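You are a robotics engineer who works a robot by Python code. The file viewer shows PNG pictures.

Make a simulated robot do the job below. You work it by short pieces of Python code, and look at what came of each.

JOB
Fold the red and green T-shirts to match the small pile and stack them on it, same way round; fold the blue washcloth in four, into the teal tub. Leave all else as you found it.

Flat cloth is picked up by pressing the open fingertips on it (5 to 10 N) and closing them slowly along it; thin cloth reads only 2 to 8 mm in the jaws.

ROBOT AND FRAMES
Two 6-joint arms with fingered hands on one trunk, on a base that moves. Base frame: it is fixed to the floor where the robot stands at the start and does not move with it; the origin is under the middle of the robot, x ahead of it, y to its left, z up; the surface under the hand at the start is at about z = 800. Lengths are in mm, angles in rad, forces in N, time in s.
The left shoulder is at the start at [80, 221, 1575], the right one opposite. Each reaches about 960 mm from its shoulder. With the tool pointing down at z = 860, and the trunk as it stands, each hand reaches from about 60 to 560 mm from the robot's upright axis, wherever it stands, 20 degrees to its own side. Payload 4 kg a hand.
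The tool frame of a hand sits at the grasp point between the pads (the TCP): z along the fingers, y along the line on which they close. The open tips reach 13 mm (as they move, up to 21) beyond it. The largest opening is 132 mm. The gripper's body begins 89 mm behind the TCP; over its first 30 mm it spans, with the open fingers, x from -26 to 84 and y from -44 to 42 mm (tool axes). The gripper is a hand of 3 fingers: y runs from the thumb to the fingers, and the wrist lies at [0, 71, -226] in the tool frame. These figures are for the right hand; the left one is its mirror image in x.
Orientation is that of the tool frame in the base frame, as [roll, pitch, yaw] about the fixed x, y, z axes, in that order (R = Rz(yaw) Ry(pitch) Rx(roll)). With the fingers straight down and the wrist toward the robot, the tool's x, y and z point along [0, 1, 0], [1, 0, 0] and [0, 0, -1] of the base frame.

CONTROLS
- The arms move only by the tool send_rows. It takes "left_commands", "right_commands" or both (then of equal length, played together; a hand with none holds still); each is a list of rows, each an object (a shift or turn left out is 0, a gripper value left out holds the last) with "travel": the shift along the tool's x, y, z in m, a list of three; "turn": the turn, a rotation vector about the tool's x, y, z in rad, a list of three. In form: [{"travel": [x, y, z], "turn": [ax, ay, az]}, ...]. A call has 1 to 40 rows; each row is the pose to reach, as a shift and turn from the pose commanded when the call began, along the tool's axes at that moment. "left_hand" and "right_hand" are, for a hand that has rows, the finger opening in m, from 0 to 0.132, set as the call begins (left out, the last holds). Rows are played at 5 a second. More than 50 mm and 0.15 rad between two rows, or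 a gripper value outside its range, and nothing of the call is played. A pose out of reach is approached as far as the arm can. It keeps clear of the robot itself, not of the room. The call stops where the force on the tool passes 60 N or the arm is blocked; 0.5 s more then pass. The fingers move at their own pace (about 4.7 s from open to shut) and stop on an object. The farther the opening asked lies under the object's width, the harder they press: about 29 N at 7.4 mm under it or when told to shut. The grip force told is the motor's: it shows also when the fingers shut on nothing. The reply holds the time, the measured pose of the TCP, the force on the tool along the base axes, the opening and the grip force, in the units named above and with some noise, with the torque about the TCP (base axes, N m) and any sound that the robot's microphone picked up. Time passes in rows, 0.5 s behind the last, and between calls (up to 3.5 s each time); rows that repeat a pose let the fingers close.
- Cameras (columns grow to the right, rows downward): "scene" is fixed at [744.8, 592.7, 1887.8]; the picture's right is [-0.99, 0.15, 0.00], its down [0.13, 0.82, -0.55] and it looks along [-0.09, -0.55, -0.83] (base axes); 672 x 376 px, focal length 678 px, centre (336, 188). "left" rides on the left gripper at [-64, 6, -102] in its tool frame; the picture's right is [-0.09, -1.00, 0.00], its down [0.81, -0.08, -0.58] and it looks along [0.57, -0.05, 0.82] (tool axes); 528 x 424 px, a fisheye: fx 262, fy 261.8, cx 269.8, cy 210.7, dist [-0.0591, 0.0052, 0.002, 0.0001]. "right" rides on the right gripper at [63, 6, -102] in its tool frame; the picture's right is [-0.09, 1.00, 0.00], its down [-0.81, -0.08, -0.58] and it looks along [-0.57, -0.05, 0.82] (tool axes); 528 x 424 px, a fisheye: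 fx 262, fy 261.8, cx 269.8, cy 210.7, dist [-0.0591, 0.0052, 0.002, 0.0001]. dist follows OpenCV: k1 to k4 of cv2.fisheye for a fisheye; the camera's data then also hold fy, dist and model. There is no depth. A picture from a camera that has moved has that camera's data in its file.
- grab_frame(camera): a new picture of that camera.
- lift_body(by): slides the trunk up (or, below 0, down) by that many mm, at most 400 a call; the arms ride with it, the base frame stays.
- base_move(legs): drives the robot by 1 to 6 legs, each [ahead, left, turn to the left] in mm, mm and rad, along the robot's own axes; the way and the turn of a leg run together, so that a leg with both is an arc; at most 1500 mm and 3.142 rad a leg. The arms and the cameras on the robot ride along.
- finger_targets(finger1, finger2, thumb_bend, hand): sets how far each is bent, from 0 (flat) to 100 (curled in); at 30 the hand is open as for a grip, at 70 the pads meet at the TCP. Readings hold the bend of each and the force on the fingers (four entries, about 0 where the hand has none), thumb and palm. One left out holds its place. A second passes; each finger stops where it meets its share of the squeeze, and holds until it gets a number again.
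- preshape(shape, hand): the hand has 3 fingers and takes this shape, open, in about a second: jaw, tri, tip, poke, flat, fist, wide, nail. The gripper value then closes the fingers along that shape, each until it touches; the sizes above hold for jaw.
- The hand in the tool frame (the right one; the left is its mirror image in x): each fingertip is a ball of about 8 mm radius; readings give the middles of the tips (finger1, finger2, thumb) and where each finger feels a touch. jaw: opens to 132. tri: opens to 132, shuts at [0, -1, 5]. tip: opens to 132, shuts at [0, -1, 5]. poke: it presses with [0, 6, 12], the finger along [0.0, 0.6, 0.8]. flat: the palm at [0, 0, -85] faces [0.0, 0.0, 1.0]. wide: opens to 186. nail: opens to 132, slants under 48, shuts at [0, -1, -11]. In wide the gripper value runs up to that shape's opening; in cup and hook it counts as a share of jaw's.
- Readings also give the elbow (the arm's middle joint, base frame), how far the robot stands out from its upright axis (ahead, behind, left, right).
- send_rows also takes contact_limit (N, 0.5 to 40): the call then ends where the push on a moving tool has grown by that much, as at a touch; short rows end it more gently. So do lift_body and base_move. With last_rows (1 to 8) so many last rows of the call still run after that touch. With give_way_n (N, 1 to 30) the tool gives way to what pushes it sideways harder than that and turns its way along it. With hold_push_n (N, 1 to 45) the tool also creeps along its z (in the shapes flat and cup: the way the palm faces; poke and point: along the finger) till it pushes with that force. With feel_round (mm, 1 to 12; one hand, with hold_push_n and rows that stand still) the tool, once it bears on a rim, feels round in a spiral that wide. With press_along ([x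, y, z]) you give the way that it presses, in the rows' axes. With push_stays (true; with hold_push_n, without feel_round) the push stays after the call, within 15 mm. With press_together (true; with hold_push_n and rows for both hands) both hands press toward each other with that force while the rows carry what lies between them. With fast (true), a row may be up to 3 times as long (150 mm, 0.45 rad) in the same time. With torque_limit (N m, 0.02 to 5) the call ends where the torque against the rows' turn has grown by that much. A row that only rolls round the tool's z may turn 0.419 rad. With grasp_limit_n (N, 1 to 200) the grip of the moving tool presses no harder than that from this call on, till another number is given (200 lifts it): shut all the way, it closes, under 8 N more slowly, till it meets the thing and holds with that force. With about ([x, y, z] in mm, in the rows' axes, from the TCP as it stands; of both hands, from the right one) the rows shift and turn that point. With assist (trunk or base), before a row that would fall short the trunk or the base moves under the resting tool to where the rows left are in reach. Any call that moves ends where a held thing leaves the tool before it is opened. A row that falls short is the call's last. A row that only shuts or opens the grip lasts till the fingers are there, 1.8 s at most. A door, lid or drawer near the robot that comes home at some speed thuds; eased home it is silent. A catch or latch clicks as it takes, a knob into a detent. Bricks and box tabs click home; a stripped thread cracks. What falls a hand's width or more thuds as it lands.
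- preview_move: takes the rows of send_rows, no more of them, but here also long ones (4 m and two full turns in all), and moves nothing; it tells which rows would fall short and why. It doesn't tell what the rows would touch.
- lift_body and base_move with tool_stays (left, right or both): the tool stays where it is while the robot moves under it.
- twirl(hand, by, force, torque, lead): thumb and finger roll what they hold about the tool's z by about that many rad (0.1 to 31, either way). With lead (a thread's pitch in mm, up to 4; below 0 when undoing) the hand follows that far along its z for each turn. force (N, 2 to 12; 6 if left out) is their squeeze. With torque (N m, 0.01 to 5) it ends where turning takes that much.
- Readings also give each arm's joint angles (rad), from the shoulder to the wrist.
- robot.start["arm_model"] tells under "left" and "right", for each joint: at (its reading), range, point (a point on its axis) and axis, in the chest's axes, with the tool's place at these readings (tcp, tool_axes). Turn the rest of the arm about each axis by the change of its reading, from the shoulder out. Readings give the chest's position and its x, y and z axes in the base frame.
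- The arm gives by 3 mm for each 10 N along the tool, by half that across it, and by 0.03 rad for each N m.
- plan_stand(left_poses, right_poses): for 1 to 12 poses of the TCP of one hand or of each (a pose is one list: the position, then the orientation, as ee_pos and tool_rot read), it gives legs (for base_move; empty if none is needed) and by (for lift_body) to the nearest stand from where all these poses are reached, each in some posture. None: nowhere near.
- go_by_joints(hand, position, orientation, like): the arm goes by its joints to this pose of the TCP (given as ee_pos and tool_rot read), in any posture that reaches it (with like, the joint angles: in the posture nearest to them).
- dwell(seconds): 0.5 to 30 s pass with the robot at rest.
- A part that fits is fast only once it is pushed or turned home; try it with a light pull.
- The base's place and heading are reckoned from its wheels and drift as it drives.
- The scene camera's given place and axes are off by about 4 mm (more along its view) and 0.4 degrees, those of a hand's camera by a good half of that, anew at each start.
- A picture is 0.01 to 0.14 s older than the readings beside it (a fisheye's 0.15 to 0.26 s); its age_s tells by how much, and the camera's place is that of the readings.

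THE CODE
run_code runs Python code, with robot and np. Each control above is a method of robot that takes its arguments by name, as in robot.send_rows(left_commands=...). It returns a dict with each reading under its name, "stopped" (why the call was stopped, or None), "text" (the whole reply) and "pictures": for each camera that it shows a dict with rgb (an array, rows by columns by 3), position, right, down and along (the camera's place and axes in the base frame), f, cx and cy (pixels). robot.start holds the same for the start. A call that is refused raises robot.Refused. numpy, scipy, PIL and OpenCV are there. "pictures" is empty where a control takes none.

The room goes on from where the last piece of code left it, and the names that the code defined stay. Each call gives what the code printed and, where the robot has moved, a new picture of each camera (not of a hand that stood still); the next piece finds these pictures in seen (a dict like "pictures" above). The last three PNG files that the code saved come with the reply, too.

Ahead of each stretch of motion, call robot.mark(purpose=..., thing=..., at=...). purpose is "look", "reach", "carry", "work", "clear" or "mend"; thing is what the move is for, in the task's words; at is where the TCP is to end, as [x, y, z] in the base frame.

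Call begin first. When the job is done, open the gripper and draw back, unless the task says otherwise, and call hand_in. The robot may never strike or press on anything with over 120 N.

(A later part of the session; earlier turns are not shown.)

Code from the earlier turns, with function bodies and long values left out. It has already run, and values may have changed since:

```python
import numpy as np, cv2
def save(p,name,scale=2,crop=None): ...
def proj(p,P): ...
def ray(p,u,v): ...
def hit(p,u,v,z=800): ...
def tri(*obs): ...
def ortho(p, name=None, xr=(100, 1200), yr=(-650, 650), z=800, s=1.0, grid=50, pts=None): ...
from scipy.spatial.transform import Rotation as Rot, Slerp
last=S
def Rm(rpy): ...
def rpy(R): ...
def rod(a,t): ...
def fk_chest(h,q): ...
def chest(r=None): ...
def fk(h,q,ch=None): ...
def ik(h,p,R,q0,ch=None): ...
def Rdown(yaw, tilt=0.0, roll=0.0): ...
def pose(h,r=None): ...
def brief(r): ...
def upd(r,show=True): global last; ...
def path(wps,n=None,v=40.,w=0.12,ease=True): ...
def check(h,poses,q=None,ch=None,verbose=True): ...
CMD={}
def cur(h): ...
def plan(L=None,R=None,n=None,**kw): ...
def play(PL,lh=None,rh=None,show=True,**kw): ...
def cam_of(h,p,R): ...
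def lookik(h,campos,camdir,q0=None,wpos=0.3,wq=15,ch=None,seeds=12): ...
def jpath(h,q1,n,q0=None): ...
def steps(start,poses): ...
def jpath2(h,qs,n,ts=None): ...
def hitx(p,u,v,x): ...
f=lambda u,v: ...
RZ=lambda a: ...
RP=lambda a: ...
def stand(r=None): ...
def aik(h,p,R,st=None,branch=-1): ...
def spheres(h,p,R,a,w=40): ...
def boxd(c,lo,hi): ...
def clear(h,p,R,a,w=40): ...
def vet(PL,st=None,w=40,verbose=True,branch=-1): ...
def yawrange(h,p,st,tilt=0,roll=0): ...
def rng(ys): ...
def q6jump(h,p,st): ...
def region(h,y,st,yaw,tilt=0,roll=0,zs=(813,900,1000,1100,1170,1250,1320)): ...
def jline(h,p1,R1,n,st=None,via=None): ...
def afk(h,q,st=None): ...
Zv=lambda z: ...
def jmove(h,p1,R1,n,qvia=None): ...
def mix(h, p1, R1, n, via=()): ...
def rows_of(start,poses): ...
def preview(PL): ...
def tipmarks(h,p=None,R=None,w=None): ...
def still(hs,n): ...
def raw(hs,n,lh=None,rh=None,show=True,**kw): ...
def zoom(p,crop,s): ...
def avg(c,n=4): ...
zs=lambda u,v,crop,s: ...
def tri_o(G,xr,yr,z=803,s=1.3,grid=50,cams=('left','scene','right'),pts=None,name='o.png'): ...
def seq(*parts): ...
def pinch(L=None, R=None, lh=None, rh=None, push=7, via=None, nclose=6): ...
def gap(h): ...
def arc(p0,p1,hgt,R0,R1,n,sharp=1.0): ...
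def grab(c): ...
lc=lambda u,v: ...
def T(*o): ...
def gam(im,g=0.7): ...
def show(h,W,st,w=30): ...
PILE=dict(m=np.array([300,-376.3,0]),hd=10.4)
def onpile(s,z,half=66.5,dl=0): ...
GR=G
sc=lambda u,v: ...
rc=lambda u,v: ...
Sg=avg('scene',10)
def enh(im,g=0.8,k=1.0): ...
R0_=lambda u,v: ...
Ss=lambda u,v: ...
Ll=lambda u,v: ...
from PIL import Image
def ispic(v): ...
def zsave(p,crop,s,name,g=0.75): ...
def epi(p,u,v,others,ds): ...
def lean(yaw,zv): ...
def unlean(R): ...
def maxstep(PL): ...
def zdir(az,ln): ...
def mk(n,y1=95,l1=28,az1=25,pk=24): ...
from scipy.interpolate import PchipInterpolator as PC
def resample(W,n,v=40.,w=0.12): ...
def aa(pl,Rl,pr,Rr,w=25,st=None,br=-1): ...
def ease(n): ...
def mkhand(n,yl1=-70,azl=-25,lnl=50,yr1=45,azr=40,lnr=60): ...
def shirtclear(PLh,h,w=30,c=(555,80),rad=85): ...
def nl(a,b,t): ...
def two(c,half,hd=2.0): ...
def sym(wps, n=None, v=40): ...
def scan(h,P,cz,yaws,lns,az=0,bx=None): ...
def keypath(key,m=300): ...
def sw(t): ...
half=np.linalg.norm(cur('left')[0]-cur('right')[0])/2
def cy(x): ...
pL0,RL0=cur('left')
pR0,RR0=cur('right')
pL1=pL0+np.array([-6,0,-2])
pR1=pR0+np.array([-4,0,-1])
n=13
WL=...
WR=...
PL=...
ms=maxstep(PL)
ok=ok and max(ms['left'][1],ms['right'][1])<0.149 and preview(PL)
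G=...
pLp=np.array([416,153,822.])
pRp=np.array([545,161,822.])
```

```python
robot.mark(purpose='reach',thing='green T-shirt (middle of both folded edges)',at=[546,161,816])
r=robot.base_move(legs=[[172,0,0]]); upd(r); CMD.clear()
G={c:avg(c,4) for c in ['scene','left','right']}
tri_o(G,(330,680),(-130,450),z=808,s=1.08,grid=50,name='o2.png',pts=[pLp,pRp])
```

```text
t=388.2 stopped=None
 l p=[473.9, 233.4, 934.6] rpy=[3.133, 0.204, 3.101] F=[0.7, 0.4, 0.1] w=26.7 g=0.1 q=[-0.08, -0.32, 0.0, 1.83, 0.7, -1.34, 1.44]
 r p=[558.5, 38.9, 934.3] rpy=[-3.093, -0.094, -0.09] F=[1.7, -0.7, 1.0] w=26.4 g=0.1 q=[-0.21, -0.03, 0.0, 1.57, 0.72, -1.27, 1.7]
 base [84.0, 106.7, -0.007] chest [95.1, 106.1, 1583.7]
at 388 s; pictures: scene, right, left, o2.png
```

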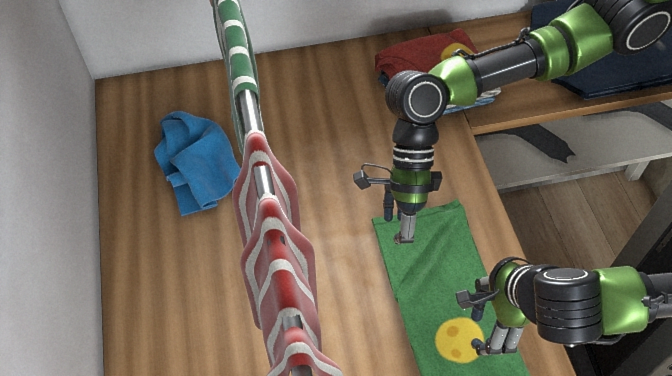

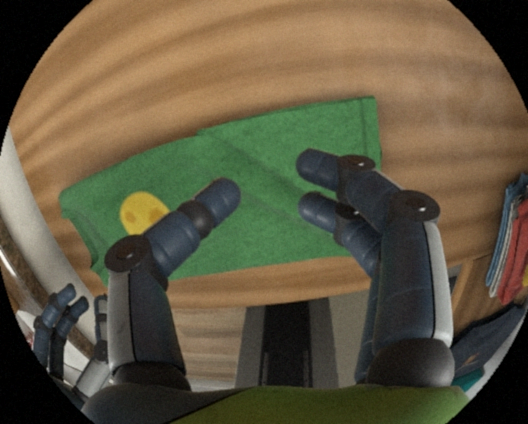

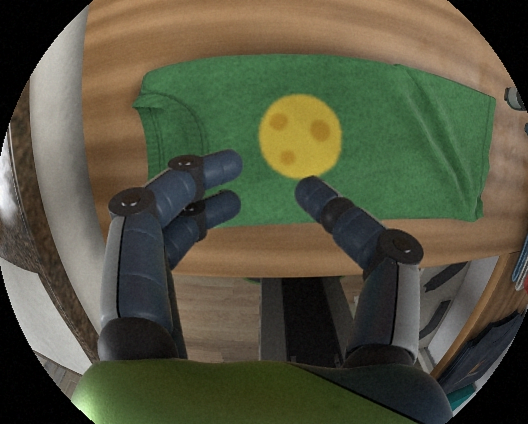

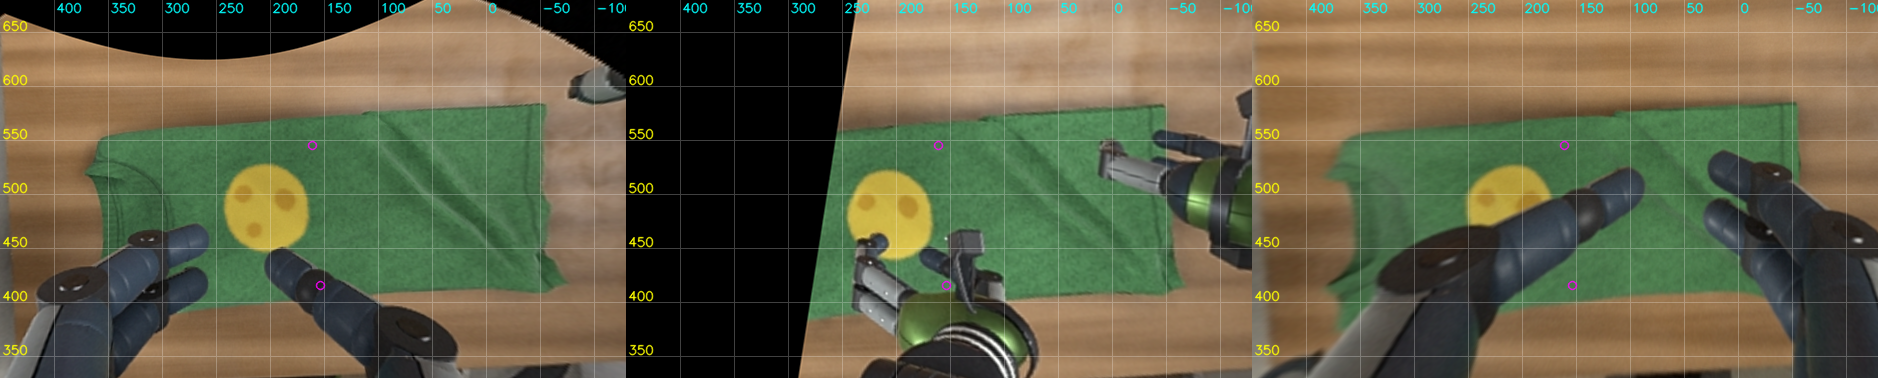

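```python
pLp=np.array([420,152,822.]); pRp=np.array([551,160,822.])
r=pinch(L=(pLp,Rdown(93)),R=(pRp,Rdown(-87)),lh=40,rh=40,push=7,via={'left':[(pLp+np.array([3,12,45]),Rdown(93))],'right':[(pRp+np.array([3,-14,45]),Rdown(-87))]})
G={c:avg(c,3) for c in ['scene','left','right']}
```

```text
press [([418.7, 152.0, 817.5], 7.6), ([549.5, 160.2, 818.7], 2.7)]
press [([418.7, 152.3, 817.7], 8.6), ([549.7, 160.4, 818.1], 5.5)]
left shut [419.4, 151.9, 816.7] F [0.7, 0.9, 7.2] w 3.5 g 29.9 gap 17.9
right shut [550.0, 160.2, 817.8] F [1.0, -0.8, 7.3] w 0.0 g 28.9 gap 18.1
at 397 s; pictures: scene, right, left
```

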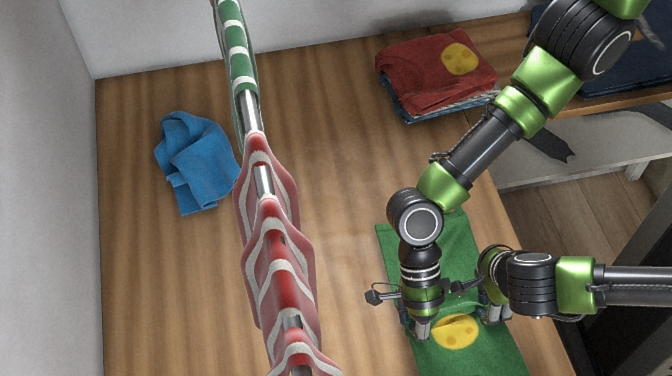

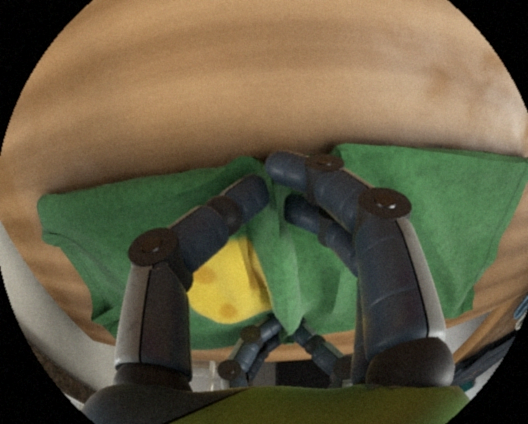

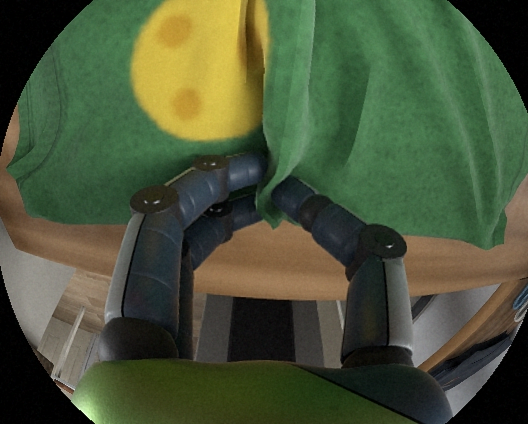

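```python
CMD.clear(); pL0,RL0=cur('left'); pR0,RR0=cur('right')
PL=plan(L=[(np.array([pL0[0],pL0[1],1085]),RL0)],R=[(np.array([pR0[0],pR0[1],1085]),RR0)],v=26)
ok=vet(PL,w=0) and preview(PL)
if ok:
    robot.mark(purpose='work',thing='green T-shirt (fold it in half)',at=[550,160,1085])
    r=play(PL)
    G={c:avg(c,4) for c in ['scene','left','right']}
    zsave(G['scene'],(360,130,560,376),4,'z1.png')
```

```text
left n 13 margin 0.34 (row 12 joint 3) Dmax 597 jump 0.09 {'towel': 223, 'wallR': 640, 'wallF': 560, 'counter': 227, 'table': 87} qend [-0.39 -0.26  2.23  0.62 -1.61  2.16]
right n 13 margin 0.42 (row 12 joint 5) Dmax 690 jump 0.13 {'towel': 91, 'wallR': 365, 'wallF': 429, 'counter': 279, 'table': 88} qend [-0.49  0.19  1.75  0.62 -1.59  2.12]
 arm-arm 6 at row 0
preview: ['every row is in reach']
t=400.5 stopped=None
 l p=[419.1, 151.4, 1081.3] rpy=[-3.141, 0.003, -3.087] F=[0.2, -0.3, -2.4] w=3.5 g=29.4 q=[-0.4, -0.27, 0.0, 2.23, 0.61, -1.6, 2.16]
 r p=[550.5, 159.8, 1082.7] rpy=[3.142, -0.005, 0.051] F=[1.0, -0.5, -0.2] w=0.0 g=29.0 q=[-0.49, 0.18, 0.0, 1.76, 0.62, -1.59, 2.13]
 base [84.3, 106.7, -0.007] chest [87.9, 106.5, 1583.7]
 left joints allow a turn about the tool's z of: [0.524, -0.698] | right joints allow a turn about the tool's z of: [0.873, -0.698]
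at 402 s; pictures: scene, right, left, z1.png
```

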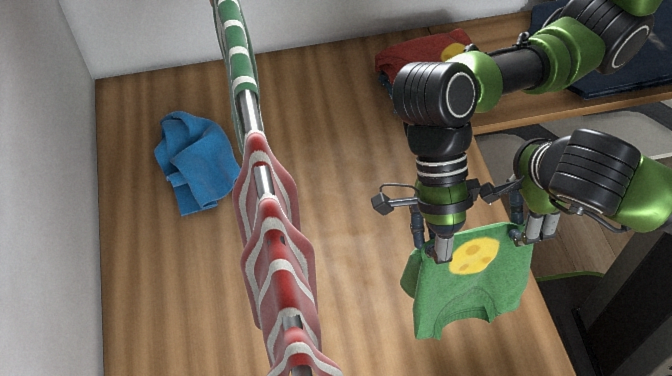

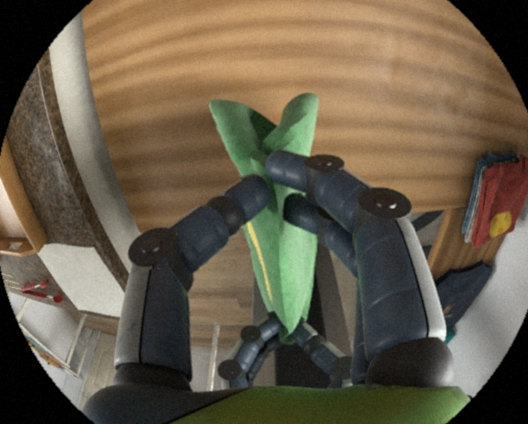

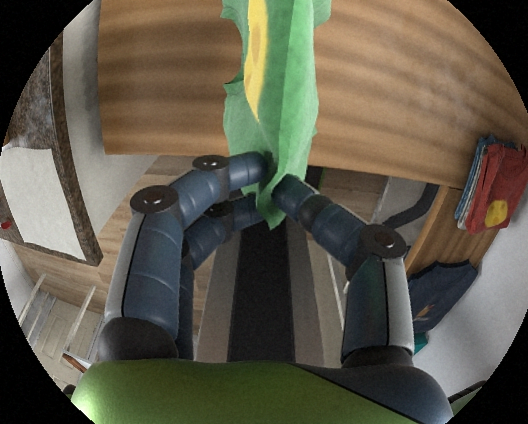

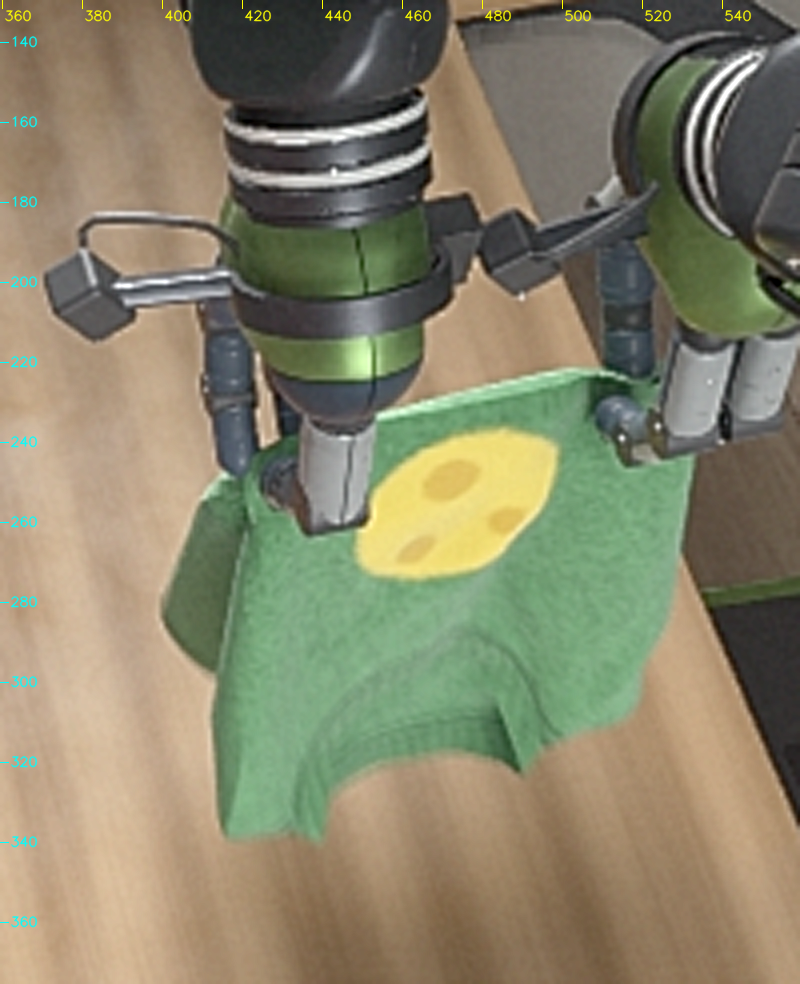

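```python
robot.mark(purpose='carry',thing='green T-shirt (to the pile)',at=[408,-95,1083])
r=robot.base_move(legs=[[-114.6,-121.8,-0.343]]); upd(r); CMD.clear()
G={c:avg(c,6) for c in ['scene','left','right']}
S,Lc,Rc=G['scene'],G['left'],G['right']
zsave(Rc,(300,0,528,300),4,'z1.png',g=0.7); zsave(Lc,(300,0,528,300),4,'z2.png',g=0.7)
im=zsave(S,(360,10,560,230),4,None)
for h in ('left','right'):
    p,R=pose(h)
    for t in last[h+'_fingertips']:
        u,v=proj(S,p+R@np.array(t)); cv2.circle(im,(int((u-360+.5)*4),int((v-10+.5)*4)),5,(255,0,255),1)
Image.fromarray(im).save('z3.png')
```

```text
t=403.9 stopped=None
 l p=[283.8, -62.1, 1081.3] rpy=[-3.14, 0.003, 2.85] F=[0.5, 0.3, -0.9] w=3.2 g=28.9 q=[-0.4, -0.27, 0.0, 2.23, 0.61, -1.6, 2.16]
 r p=[410.5, -98.2, 1082.6] rpy=[-3.142, -0.005, -0.295] F=[0.4, 0.2, 0.0] w=0.0 g=29.5 q=[-0.49, 0.18, 0.0, 1.76, 0.62, -1.59, 2.13]
 base [-47.5, 5.1, -0.352] chest [-43.3, 8.4, 1583.7]
at 405 s; pictures: scene, right, left, z1.png, z2.png, z3.png
```

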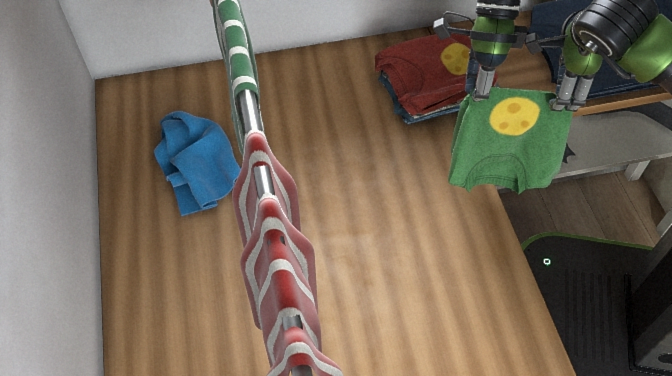

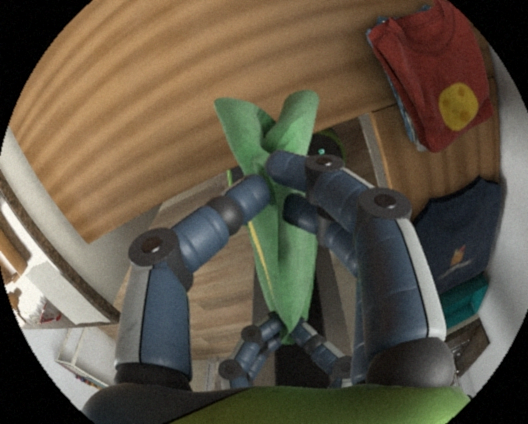

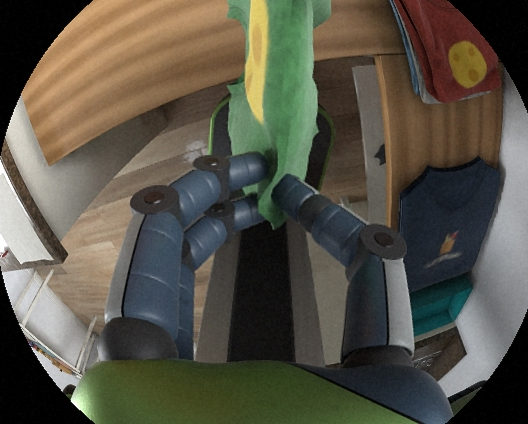

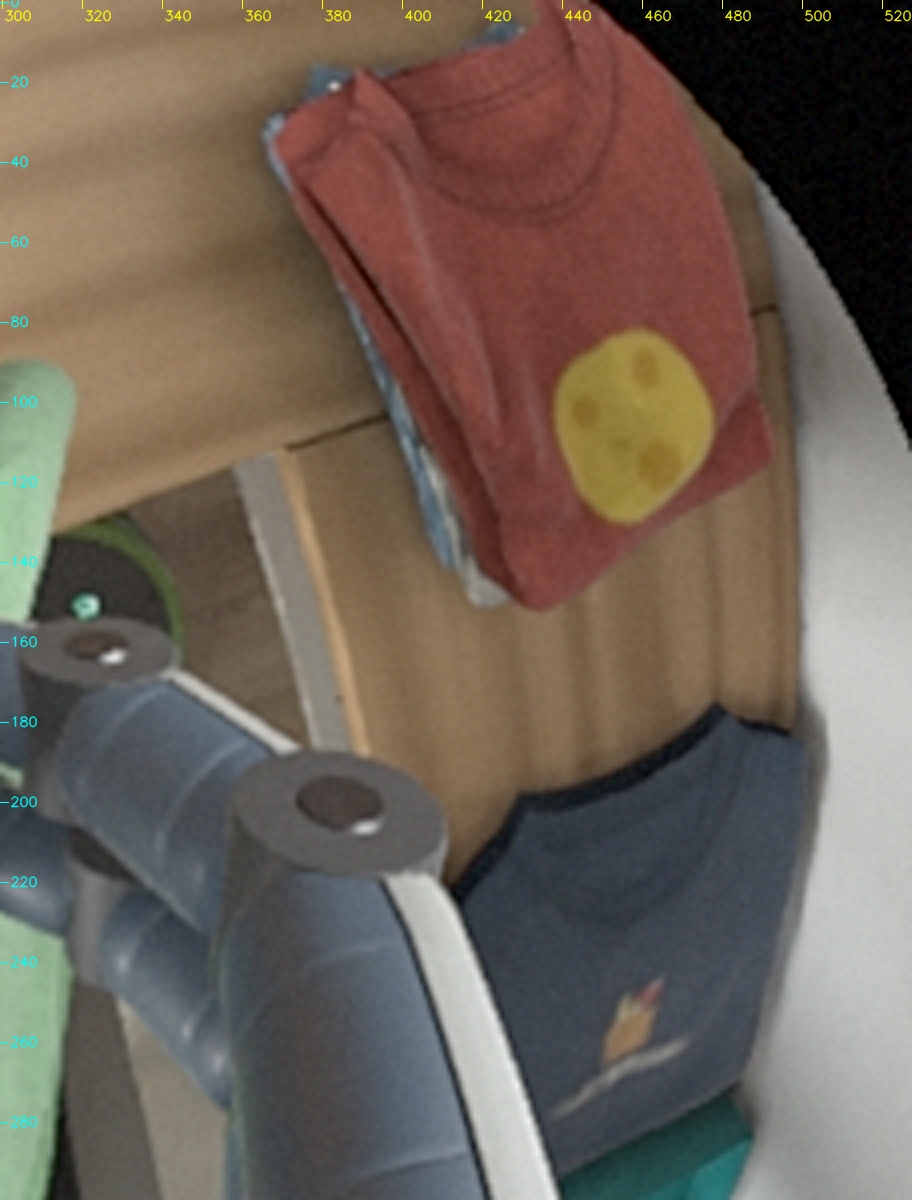

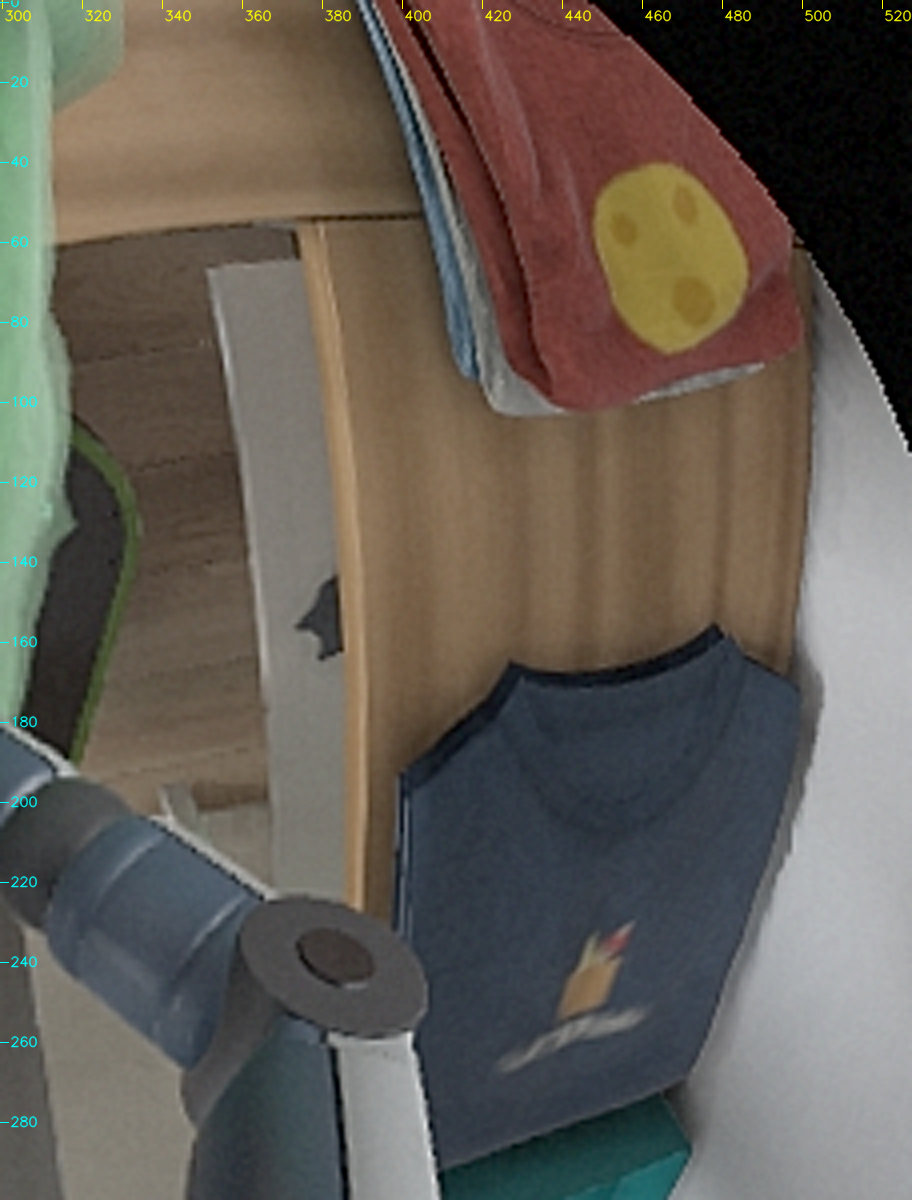

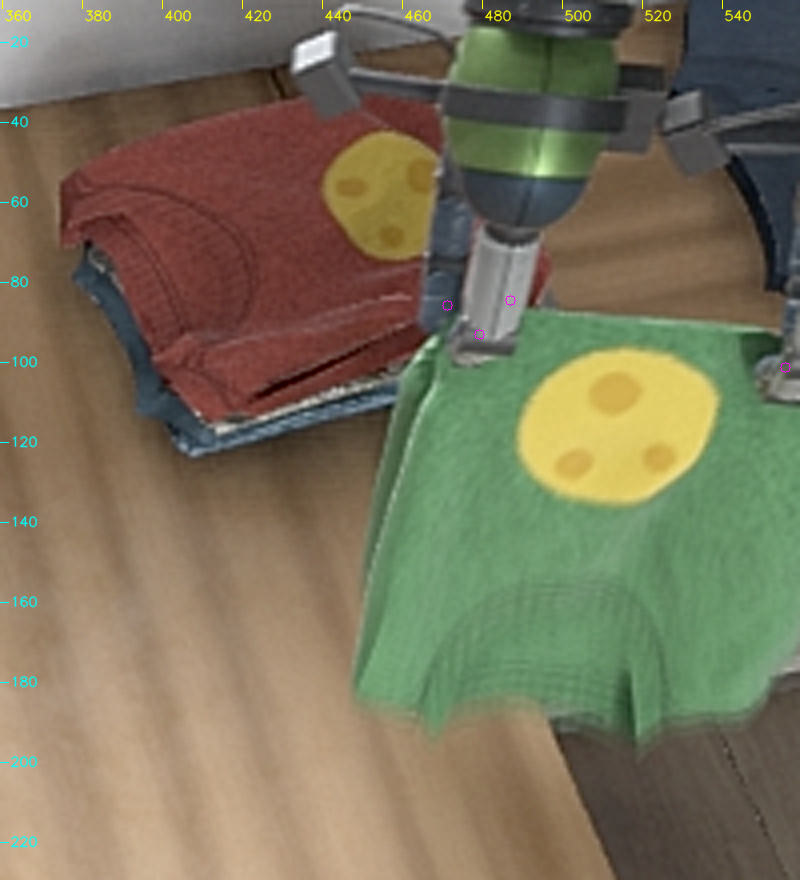

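```python
def TT(name,*o): print(name,end=' '); return T(*o)
TT('crater L',(Rc,445.5,102.5),(Lc,455.5,57),(S,457.5,68.5))
TT('crater far',(Rc,461,91.5),(Lc,471,50),(S,447,56.5))
TT('crater big',(Rc,464.5,116),(Lc,473,75.5))
TT('near-left',(Rc,434,151),(Lc,443,101))
TT('near-right',(Rc,492,115),(Lc,499,86))
TT('collar pt L',(Rc,390,17),(S,398,99))
TT('far-left',(Rc,369,32),(S,415,114))
TT('collar bottom',(Rc,430,54),(S,423,75))
TT('blue far-left',(Rc,365,32),(S,407,122))
TT('blue near-left',(Rc,411,141),(Lc,416,94))
TT('grey near-left',(Rc,419,150),(Lc,425,102))
TT('shelf corner',(Rc,371,112),(Lc,374,55))
for uv in [(499,100),(499,150),(498,180)]: print('wall',hit(Rc,*uv,800).round())
for uv in [(502,80),(501,120),(499,160)]: print('wall',hit(Lc,*uv,800).round())
```

```text
crater L [ 336. -365.  839.] [4.1 1.  4.6]
crater far [ 352. -396.  848.] [4.6 1.3 4.8]
crater big [ 309. -390.  858.] [0.5 0.5]
near-left [ 265. -316.  860.] [1.2 1.2]
near-right [ 297. -466.  856.] [0.7 0.7]
collar pt L [ 479. -307.  831.] [0.6 0.6]
far-left [ 458. -259.  838.] [3.3 3.3]
collar bottom [ 416. -352.  843.] [2.4 2.4]
blue far-left [ 463. -274.  793.] [1.7 1.7]
blue near-left [ 262. -303.  799.] [0.2 0.2]
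grey near-left [ 254. -305.  823.] [0.6 0.6]
shelf corner [ 327. -243.  777.] [2.6 2.6]
wall [ 297. -556.  800.]
wall [ 179. -553.  800.]
wall [  96. -559.  800.]
wall [ 304. -544.  800.]
wall [ 214. -546.  800.]
wall [ 117. -560.  800.]
at 405 s; pictures: none, as the robot has not moved
```

```python
Sfree=GR['scene'] if False else Sg
print('corner',hit(Rc,371,112,800).round(),hit(Lc,374,55,800).round(),hit(Sfree,471.5,135.5,800).round())
print('blue NL',hit(Rc,411,141,803).round(),hit(Lc,416,94,803).round(),hit(Sfree,494,101,803).round())
print('blue FL',hit(Rc,365,32,803).round(),hit(Sfree,407,122,803).round())
a=ortho(Rc,xr=(220,540),yr=(-520,-200),z=850,s=2,grid=25); b=ortho(Lc,xr=(220,540),yr=(-520,-200),z=850,s=2,grid=25); c=ortho(Sfree,xr=(220,540),yr=(-520,-200),z=850,s=2,grid=25)
Image.fromarray(gam(np.hstack([b,c,a]),0.7)).save('o2.png')
```

```text
corner [ 334. -239.  800.] [ 329. -231.  800.] [ 344. -215.  800.]
blue NL [ 264. -300.  803.] [ 263. -300.  803.] [ 275. -294.  803.]
blue FL [ 462. -269.  803.] [ 467. -267.  803.]
at 405 s; pictures: o2.png
```

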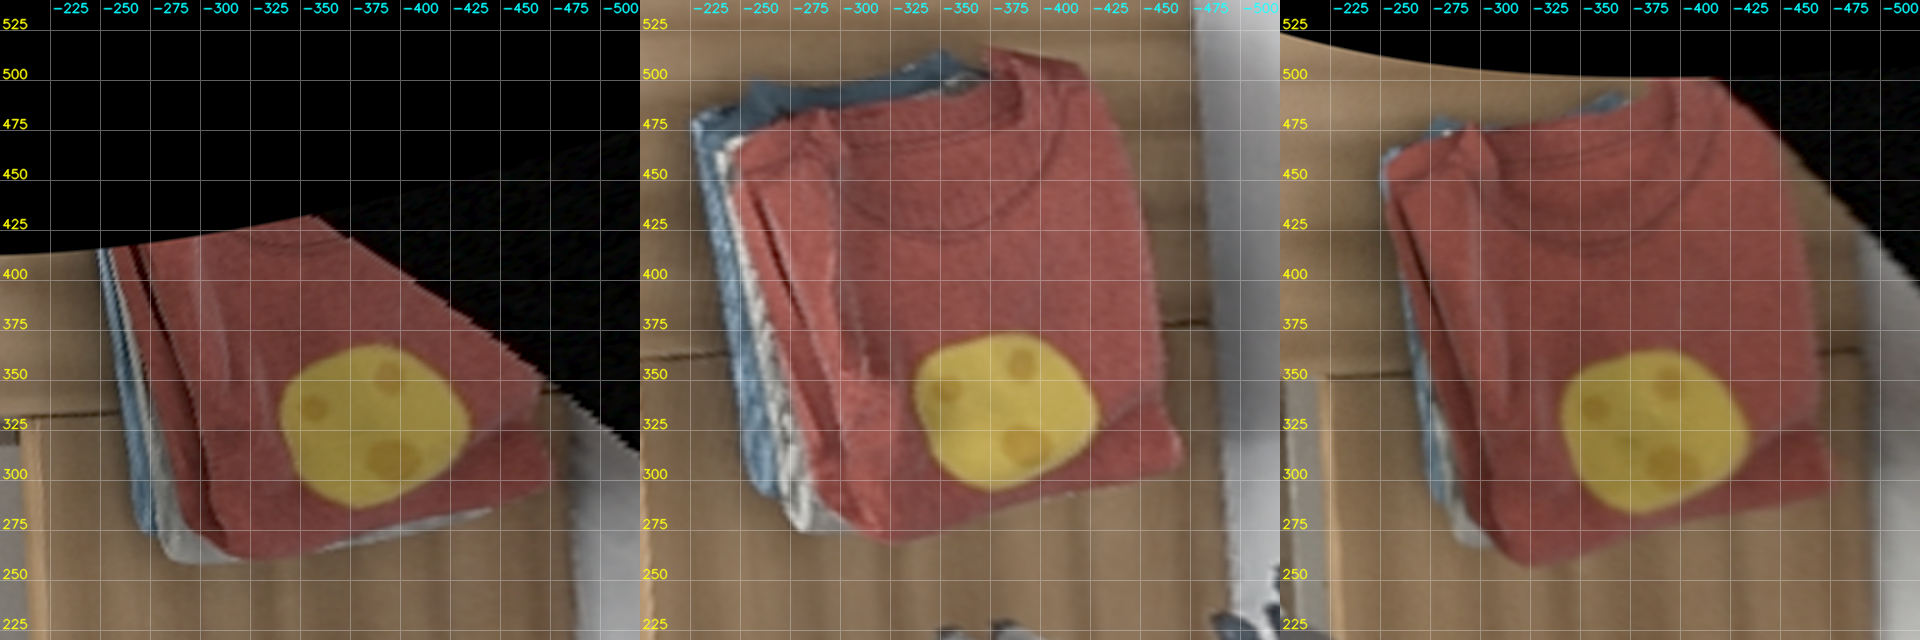

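```python
PILE['m']=np.array([290.,-383.5,0])
pL0,RL0=cur('left'); pR0,RR0=cur('right'); half=np.linalg.norm(pL0-pR0)/2; M0=(pL0+pR0)/2; d0=pL0-pR0; ang0=np.degrees(np.arctan2(d0[1],d0[0])); print(half,ang0,unlean(RL0)[0],unlean(RR0)[0])
def pc(s,z): a,b=onpile(s,z,half); return (a+b)/2
keys=[(M0,ang0,RL0,RR0),
 (np.array([440,-135,1092.]),135,lean(48,zdir(-20,34)),lean(-135,zdir(10,14))),
 (np.array([520,-250,1092.]),108,Rdown(26,56,-10),Rdown(-154,-38,8)),
 (pc(235,1080),100.4,Rdown(22,60,-12),Rdown(-158,-46,10)),
 (pc(205,1052),100.4,Rdown(22,58,-12),Rdown(-158,-45,10)),
 (pc(110,978),100.4,Rdown(22,51,-12),Rdown(-158,-42,10)),
 (pc(30,916),100.4,Rdown(22,44,-12),Rdown(-158,-39,10)),
 (pc(0,897),100.4,Rdown(22,42,-12),Rdown(-158,-38,10))]
def duo(keys,half,n,v=22,m=400):
    C=np.array([k[0] for k in keys]); A=np.array([k[1] for k in keys],float); RL_=Rot.from_matrix([k[2] for k in keys]); RR_=Rot.from_matrix([k[3] for k in keys])
    d=[max(np.linalg.norm(C[i+1]-C[i])/v,(RL_[i+1]*RL_[i].inv()).magnitude()/0.11,(RR_[i+1]*RR_[i].inv()).magnitude()/0.11) for i in range(len(keys)-1)]; s=np.r_[0,np.cumsum(d)]
    if n is None: n=int(np.ceil(s[-1]))+2
    u=ease(n)*s[-1]; u=np.clip(u,0,s[-1]); c=PC(s,C)(u); a=np.radians(PC(s,A)(u)); e=np.stack([np.cos(a),np.sin(a),0*a],1)*half
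    return {'left':list(zip(c+e,Slerp(s,RL_)(u).as_matrix())),'right':list(zip(c-e,Slerp(s,RR_)(u).as_matrix()))}
PLa=duo(keys[:4],half,None,v=26); ok=vet(PLa,w=0); print(maxstep(PLa)); print(ok and preview(PLa))
PLall=duo(keys,half,None,v=22); print(len(PLall['left'])); vet(PLall,w=0); preview(PLall)
```

```text
65.87448292017174 164.096421468004 73.29283473365965 -106.90231330455691
left n 20 margin 0.34 (row 1 joint 3) Dmax 634 jump 0.11 {'towel': 226, 'wallR': 155, 'wallF': 560, 'counter': 306, 'table': 239} qend [-0.75  0.45  1.21 -0.32 -1.46  1.33]
right n 20 margin 0.44 (row 0 joint 5) Dmax 592 jump 0.10 {'towel': 197, 'wallR': 23, 'wallF': 533, 'counter': 583, 'table': 258} qend [ 0.19  0.15  1.43  1.48 -0.79  1.52]
 arm-arm 10 at row 0
{'left': (np.float64(25.4), 0.106), 'right': (np.float64(26.4), 0.079)}
preview: ['every row is in reach']
True
35
left n 35 margin 0.34 (row 2 joint 3) Dmax 694 jump 0.11 {'towel': 225, 'wallR': 134, 'wallF': 560, 'counter': 306, 'table': 80} qend [-1.08  0.45  0.76 -0.07 -1.07  1.71]
right n 35 margin 0.44 (row 0 joint 5) Dmax 633 jump 0.09 {'towel': 197, 'wallR': -1, 'wallF': 533, 'counter': 583, 'table': 85} qend [ 0.67 -0.08  1.21  1.51 -1.22  1.04]
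 arm-arm 10 at row 18
preview: ['every row is in reach']
at 405 s; pictures: scene
```

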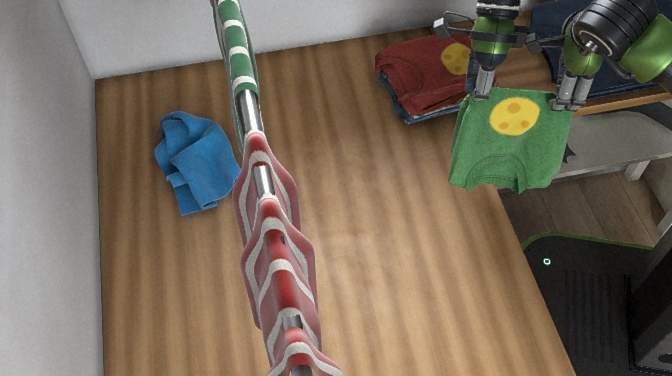

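```python
keys[3]=(pc(235,1080),100.4,Rdown(22,60,-14),Rdown(-158,-46,8))
PLa=duo(keys[:4],half,None,v=26); ok=vet(PLa,w=0) and preview(PLa)
if ok:
    robot.mark(purpose='carry',thing='green T-shirt (onto the pile)',at=[float(v) for v in onpile(0,897,half)[1].round()])
    r=play(PLa)
    G={c:avg(c,2) for c in ['scene','left','right']}
    G={c:avg(c,5) for c in ['scene','left','right']}
    S,Lc,Rc=G['scene'],G['left'],G['right']
    save(Rc,'z1.png',2); save(Lc,'z2.png',2); zsave(S,(300,0,560,160),5,'z3.png')
```

```text
left n 20 margin 0.34 (row 1 joint 3) Dmax 628 jump 0.11 {'towel': 226, 'wallR': 159, 'wallF': 560, 'counter': 306, 'table': 239} qend [-0.74  0.42  1.24 -0.31 -1.44  1.3 ]
right n 20 margin 0.44 (row 0 joint 5) Dmax 595 jump 0.10 {'towel': 197, 'wallR': 16, 'wallF': 533, 'counter': 583, 'table': 259} qend [ 0.2   0.17  1.41  1.48 -0.83  1.54]
 arm-arm 10 at row 0
preview: ['every row is in reach']
t=410.2 stopped=None
 l p=[508.5, -276.3, 1080.6] rpy=[2.08, 0.117, 1.739] F=[1.1, 3.5, 0.1] w=2.6 g=29.0 q=[-0.75, 0.4, 0.0, 1.27, -0.31, -1.46, 1.29]
 r p=[531.9, -406.2, 1080.4] rpy=[-2.335, -0.099, -1.288] F=[2.5, -2.1, 1.1] w=0.0 g=29.0 q=[0.2, 0.15, 0.0, 1.44, 1.47, -0.83, 1.55]
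 base [-47.4, 5.2, -0.352] chest [-43.9, 5.5, 1583.7]
 left joints allow a turn about the tool's z of: [1.396, -1.396] | right joints allow a turn about the tool's z of: [0.698, -3.491]
at 411 s; pictures: scene, right, left, z1.png, z2.png, z3.png
```

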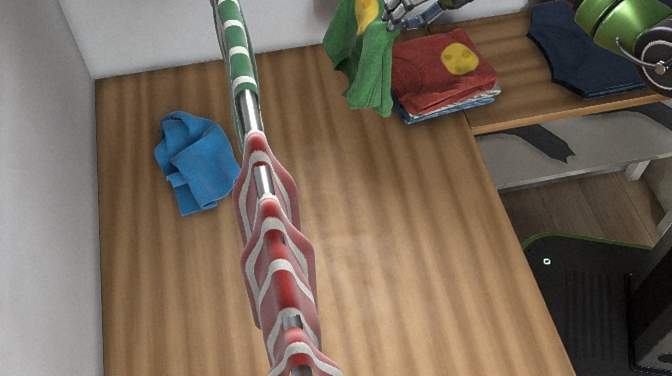

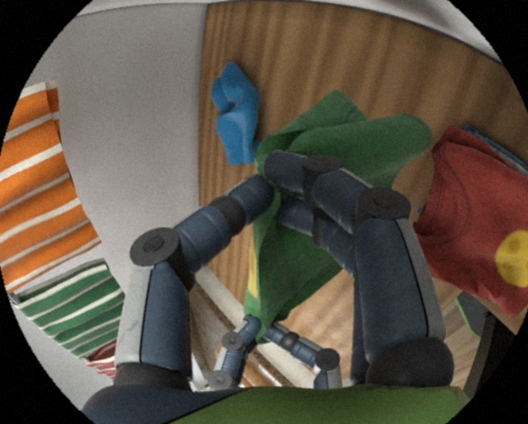

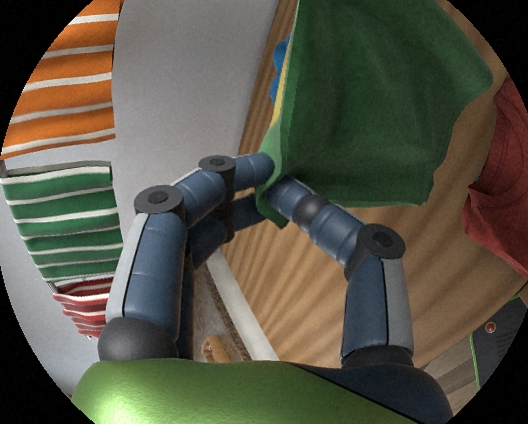

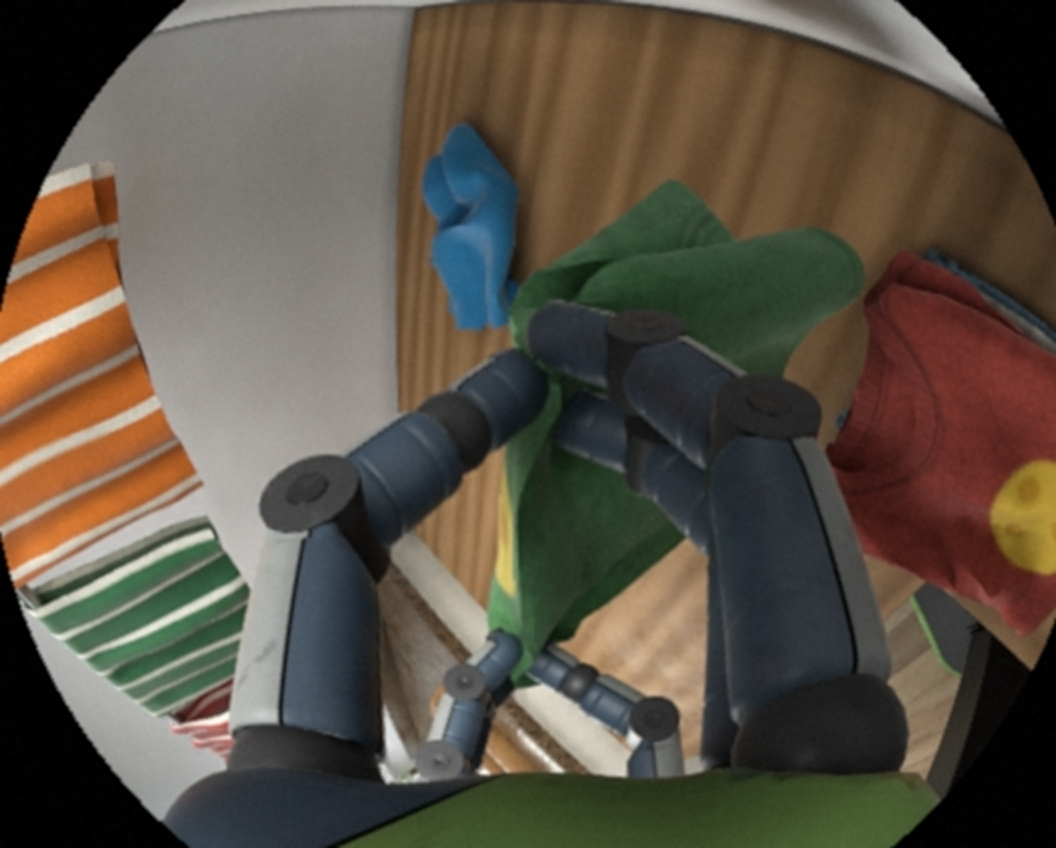

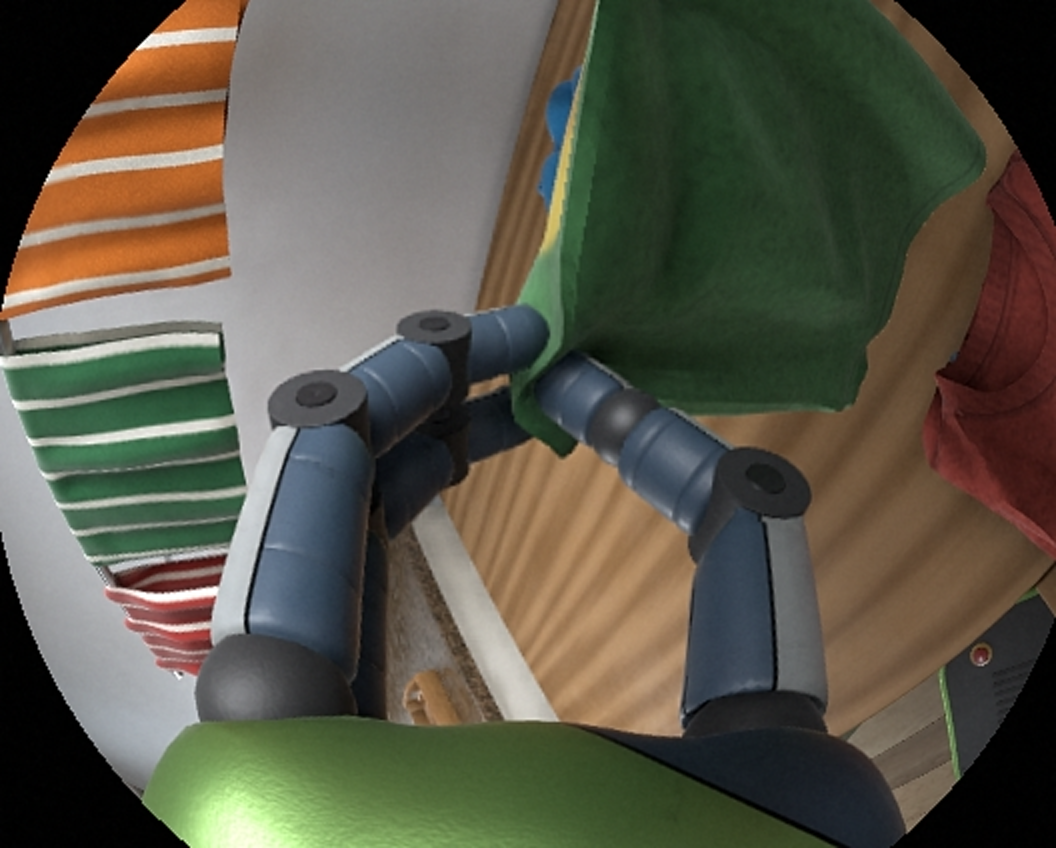

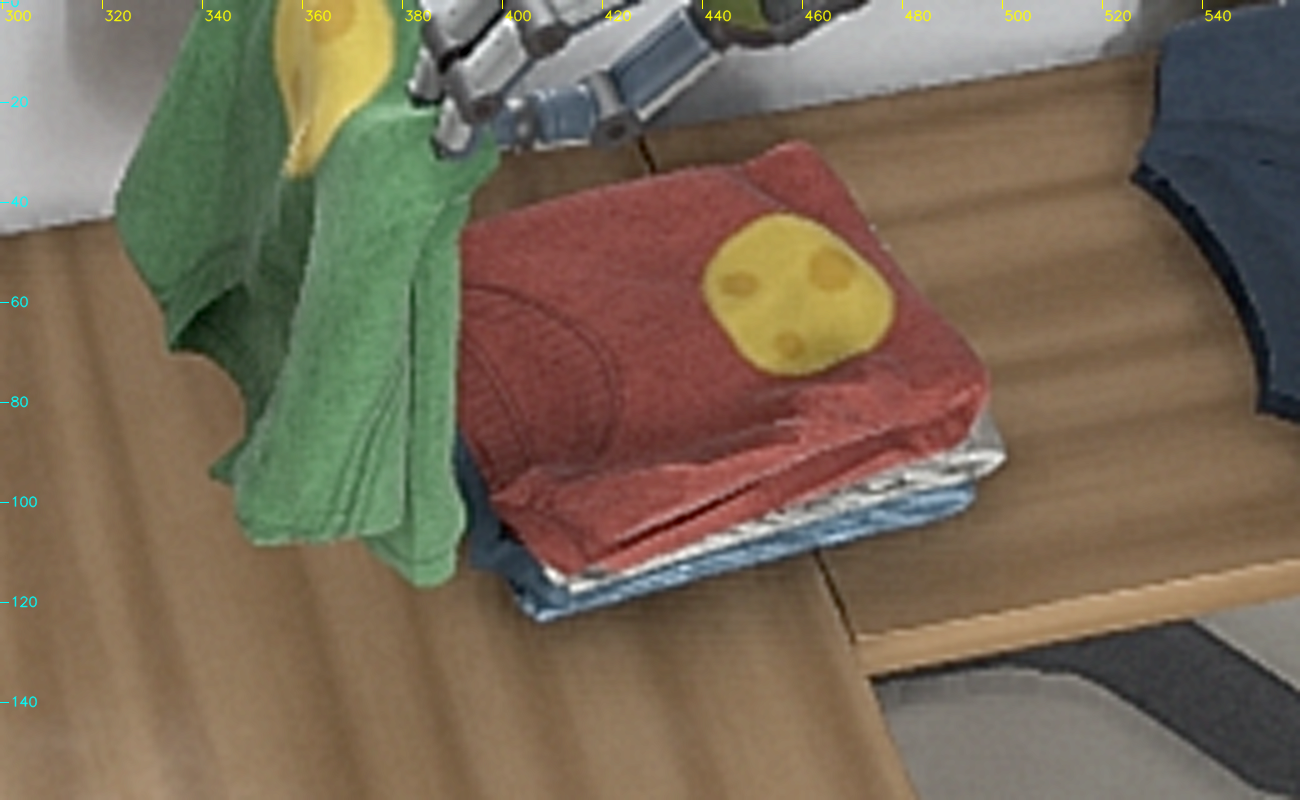

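```python
def sz(X):
    a=np.radians(PILE['hd']); d=X-PILE['m']; return (round(d[0]*np.cos(a)+d[1]*np.sin(a)),round(-d[0]*np.sin(a)+d[1]*np.cos(a)),round(X[2]))
print(sz(TT('hem corner R',(Rc,431,140),(Lc,492,80))))
print(sz(TT('hem corner L',(Lc,424,203),(S,385,116))))
print(sz(TT('collar R',(Rc,337,91),(S,323,40))))
print(sz(TT('red collar L',(Lc,469,187),(Rc,415,225),(S,398,99))))
print(sz(TT('red far right',(Rc,451,127),(Lc,508,78))))
for uv in [(260,2),(330,4),(400,17),(470,45)]: print('wall',hit(Rc,*uv,800).round())
```

```text
hem corner R [ 509. -410.  861.] [2.1 2.1]
(211, -66, 861)
hem corner L [ 517. -243.  859.] [4.5 4.5]
(249, 98, 859)
collar R [ 616. -419.  907.] [1.7 1.7]
(314, -94, 907)
red collar L [ 479. -295.  844.] [4.3 7.  4.6]
(202, 53, 844)
red far right [ 498. -432.  831.] [3.7 3.7]
(196, -85, 831)
wall [ 894. -521.  800.]
wall [ 730. -534.  800.]
wall [ 613. -543.  800.]
wall [ 511. -547.  800.]
at 411 s; pictures: none, as the robot has not moved
```

```python
k2=[(pc(235,1080),100.4,cur('left')[1],cur('right')[1]),
 (pc(216,1058),100.4,Rdown(22,59,-14),Rdown(-158,-45,8)),
 (pc(168,1040),100.4,Rdown(22,56,-14),Rdown(-158,-44,8)),
 (pc(98,996),100.4,Rdown(22,51,-14),Rdown(-158,-42,8)),
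 (pc(36,934),100.4,Rdown(22,45,-14),Rdown(-158,-39,8)),
 (pc(0,899),100.4,Rdown(22,42,-14),Rdown(-158,-38,8))]
PL=duo(k2,half,None,v=18); ok=vet(PL,w=0) and preview(PL); print(maxstep(PL))
if ok:
    robot.mark(purpose='carry',thing='green T-shirt (onto the pile)',at=[float(v) for v in PL['right'][-1][0].round()])
    r=play(PL)
    G={c:avg(c,5) for c in ['scene','left','right']}
    S,Lc,Rc=G['scene'],G['left'],G['right']
    save(Rc,'z1.png',2); save(Lc,'z2.png',2); zsave(S,(340,0,560,150),6,'z3.png')
```

```text
left n 19 margin 0.57 (row 0 joint 5) Dmax 686 jump 0.05 {'towel': 233, 'wallR': 138, 'wallF': 564, 'counter': 470, 'table': 81} qend [-1.08  0.41  0.84 -0.07 -1.07  1.68]
right n 19 margin 0.77 (row 18 joint 5) Dmax 633 jump 0.04 {'towel': 219, 'wallR': -8, 'wallF': 552, 'counter': 684, 'table': 87} qend [ 0.67 -0.07  1.21  1.49 -1.24  1.08]
 arm-arm 17 at row 4
preview: ['every row is in reach']
{'left': (np.float64(17.7), 0.02), 'right': (np.float64(17.7), 0.01)}
t=414.9 stopped=None
 l p=[278.0, -318.4, 898.7] rpy=[2.39, 0.179, 1.792] F=[0.4, 1.3, -0.1] w=2.6 g=29.4 q=[-1.09, 0.4, 0.0, 0.85, -0.08, -1.08, 1.7]
 r p=[301.2, -448.9, 898.9] rpy=[-2.468, -0.111, -1.271] F=[1.8, -1.4, 2.0] w=0.0 g=29.4 q=[0.68, -0.07, 0.0, 1.22, 1.49, -1.26, 1.07]
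 base [-47.4, 5.2, -0.352] chest [-45.3, 5.3, 1583.7]
 left joints allow a turn about the tool's z of: [0.698, -0.873] | right joints allow a turn about the tool's z of: [1.222, -3.316]
at 416 s; pictures: scene, right, left, z1.png, z2.png, z3.png
```

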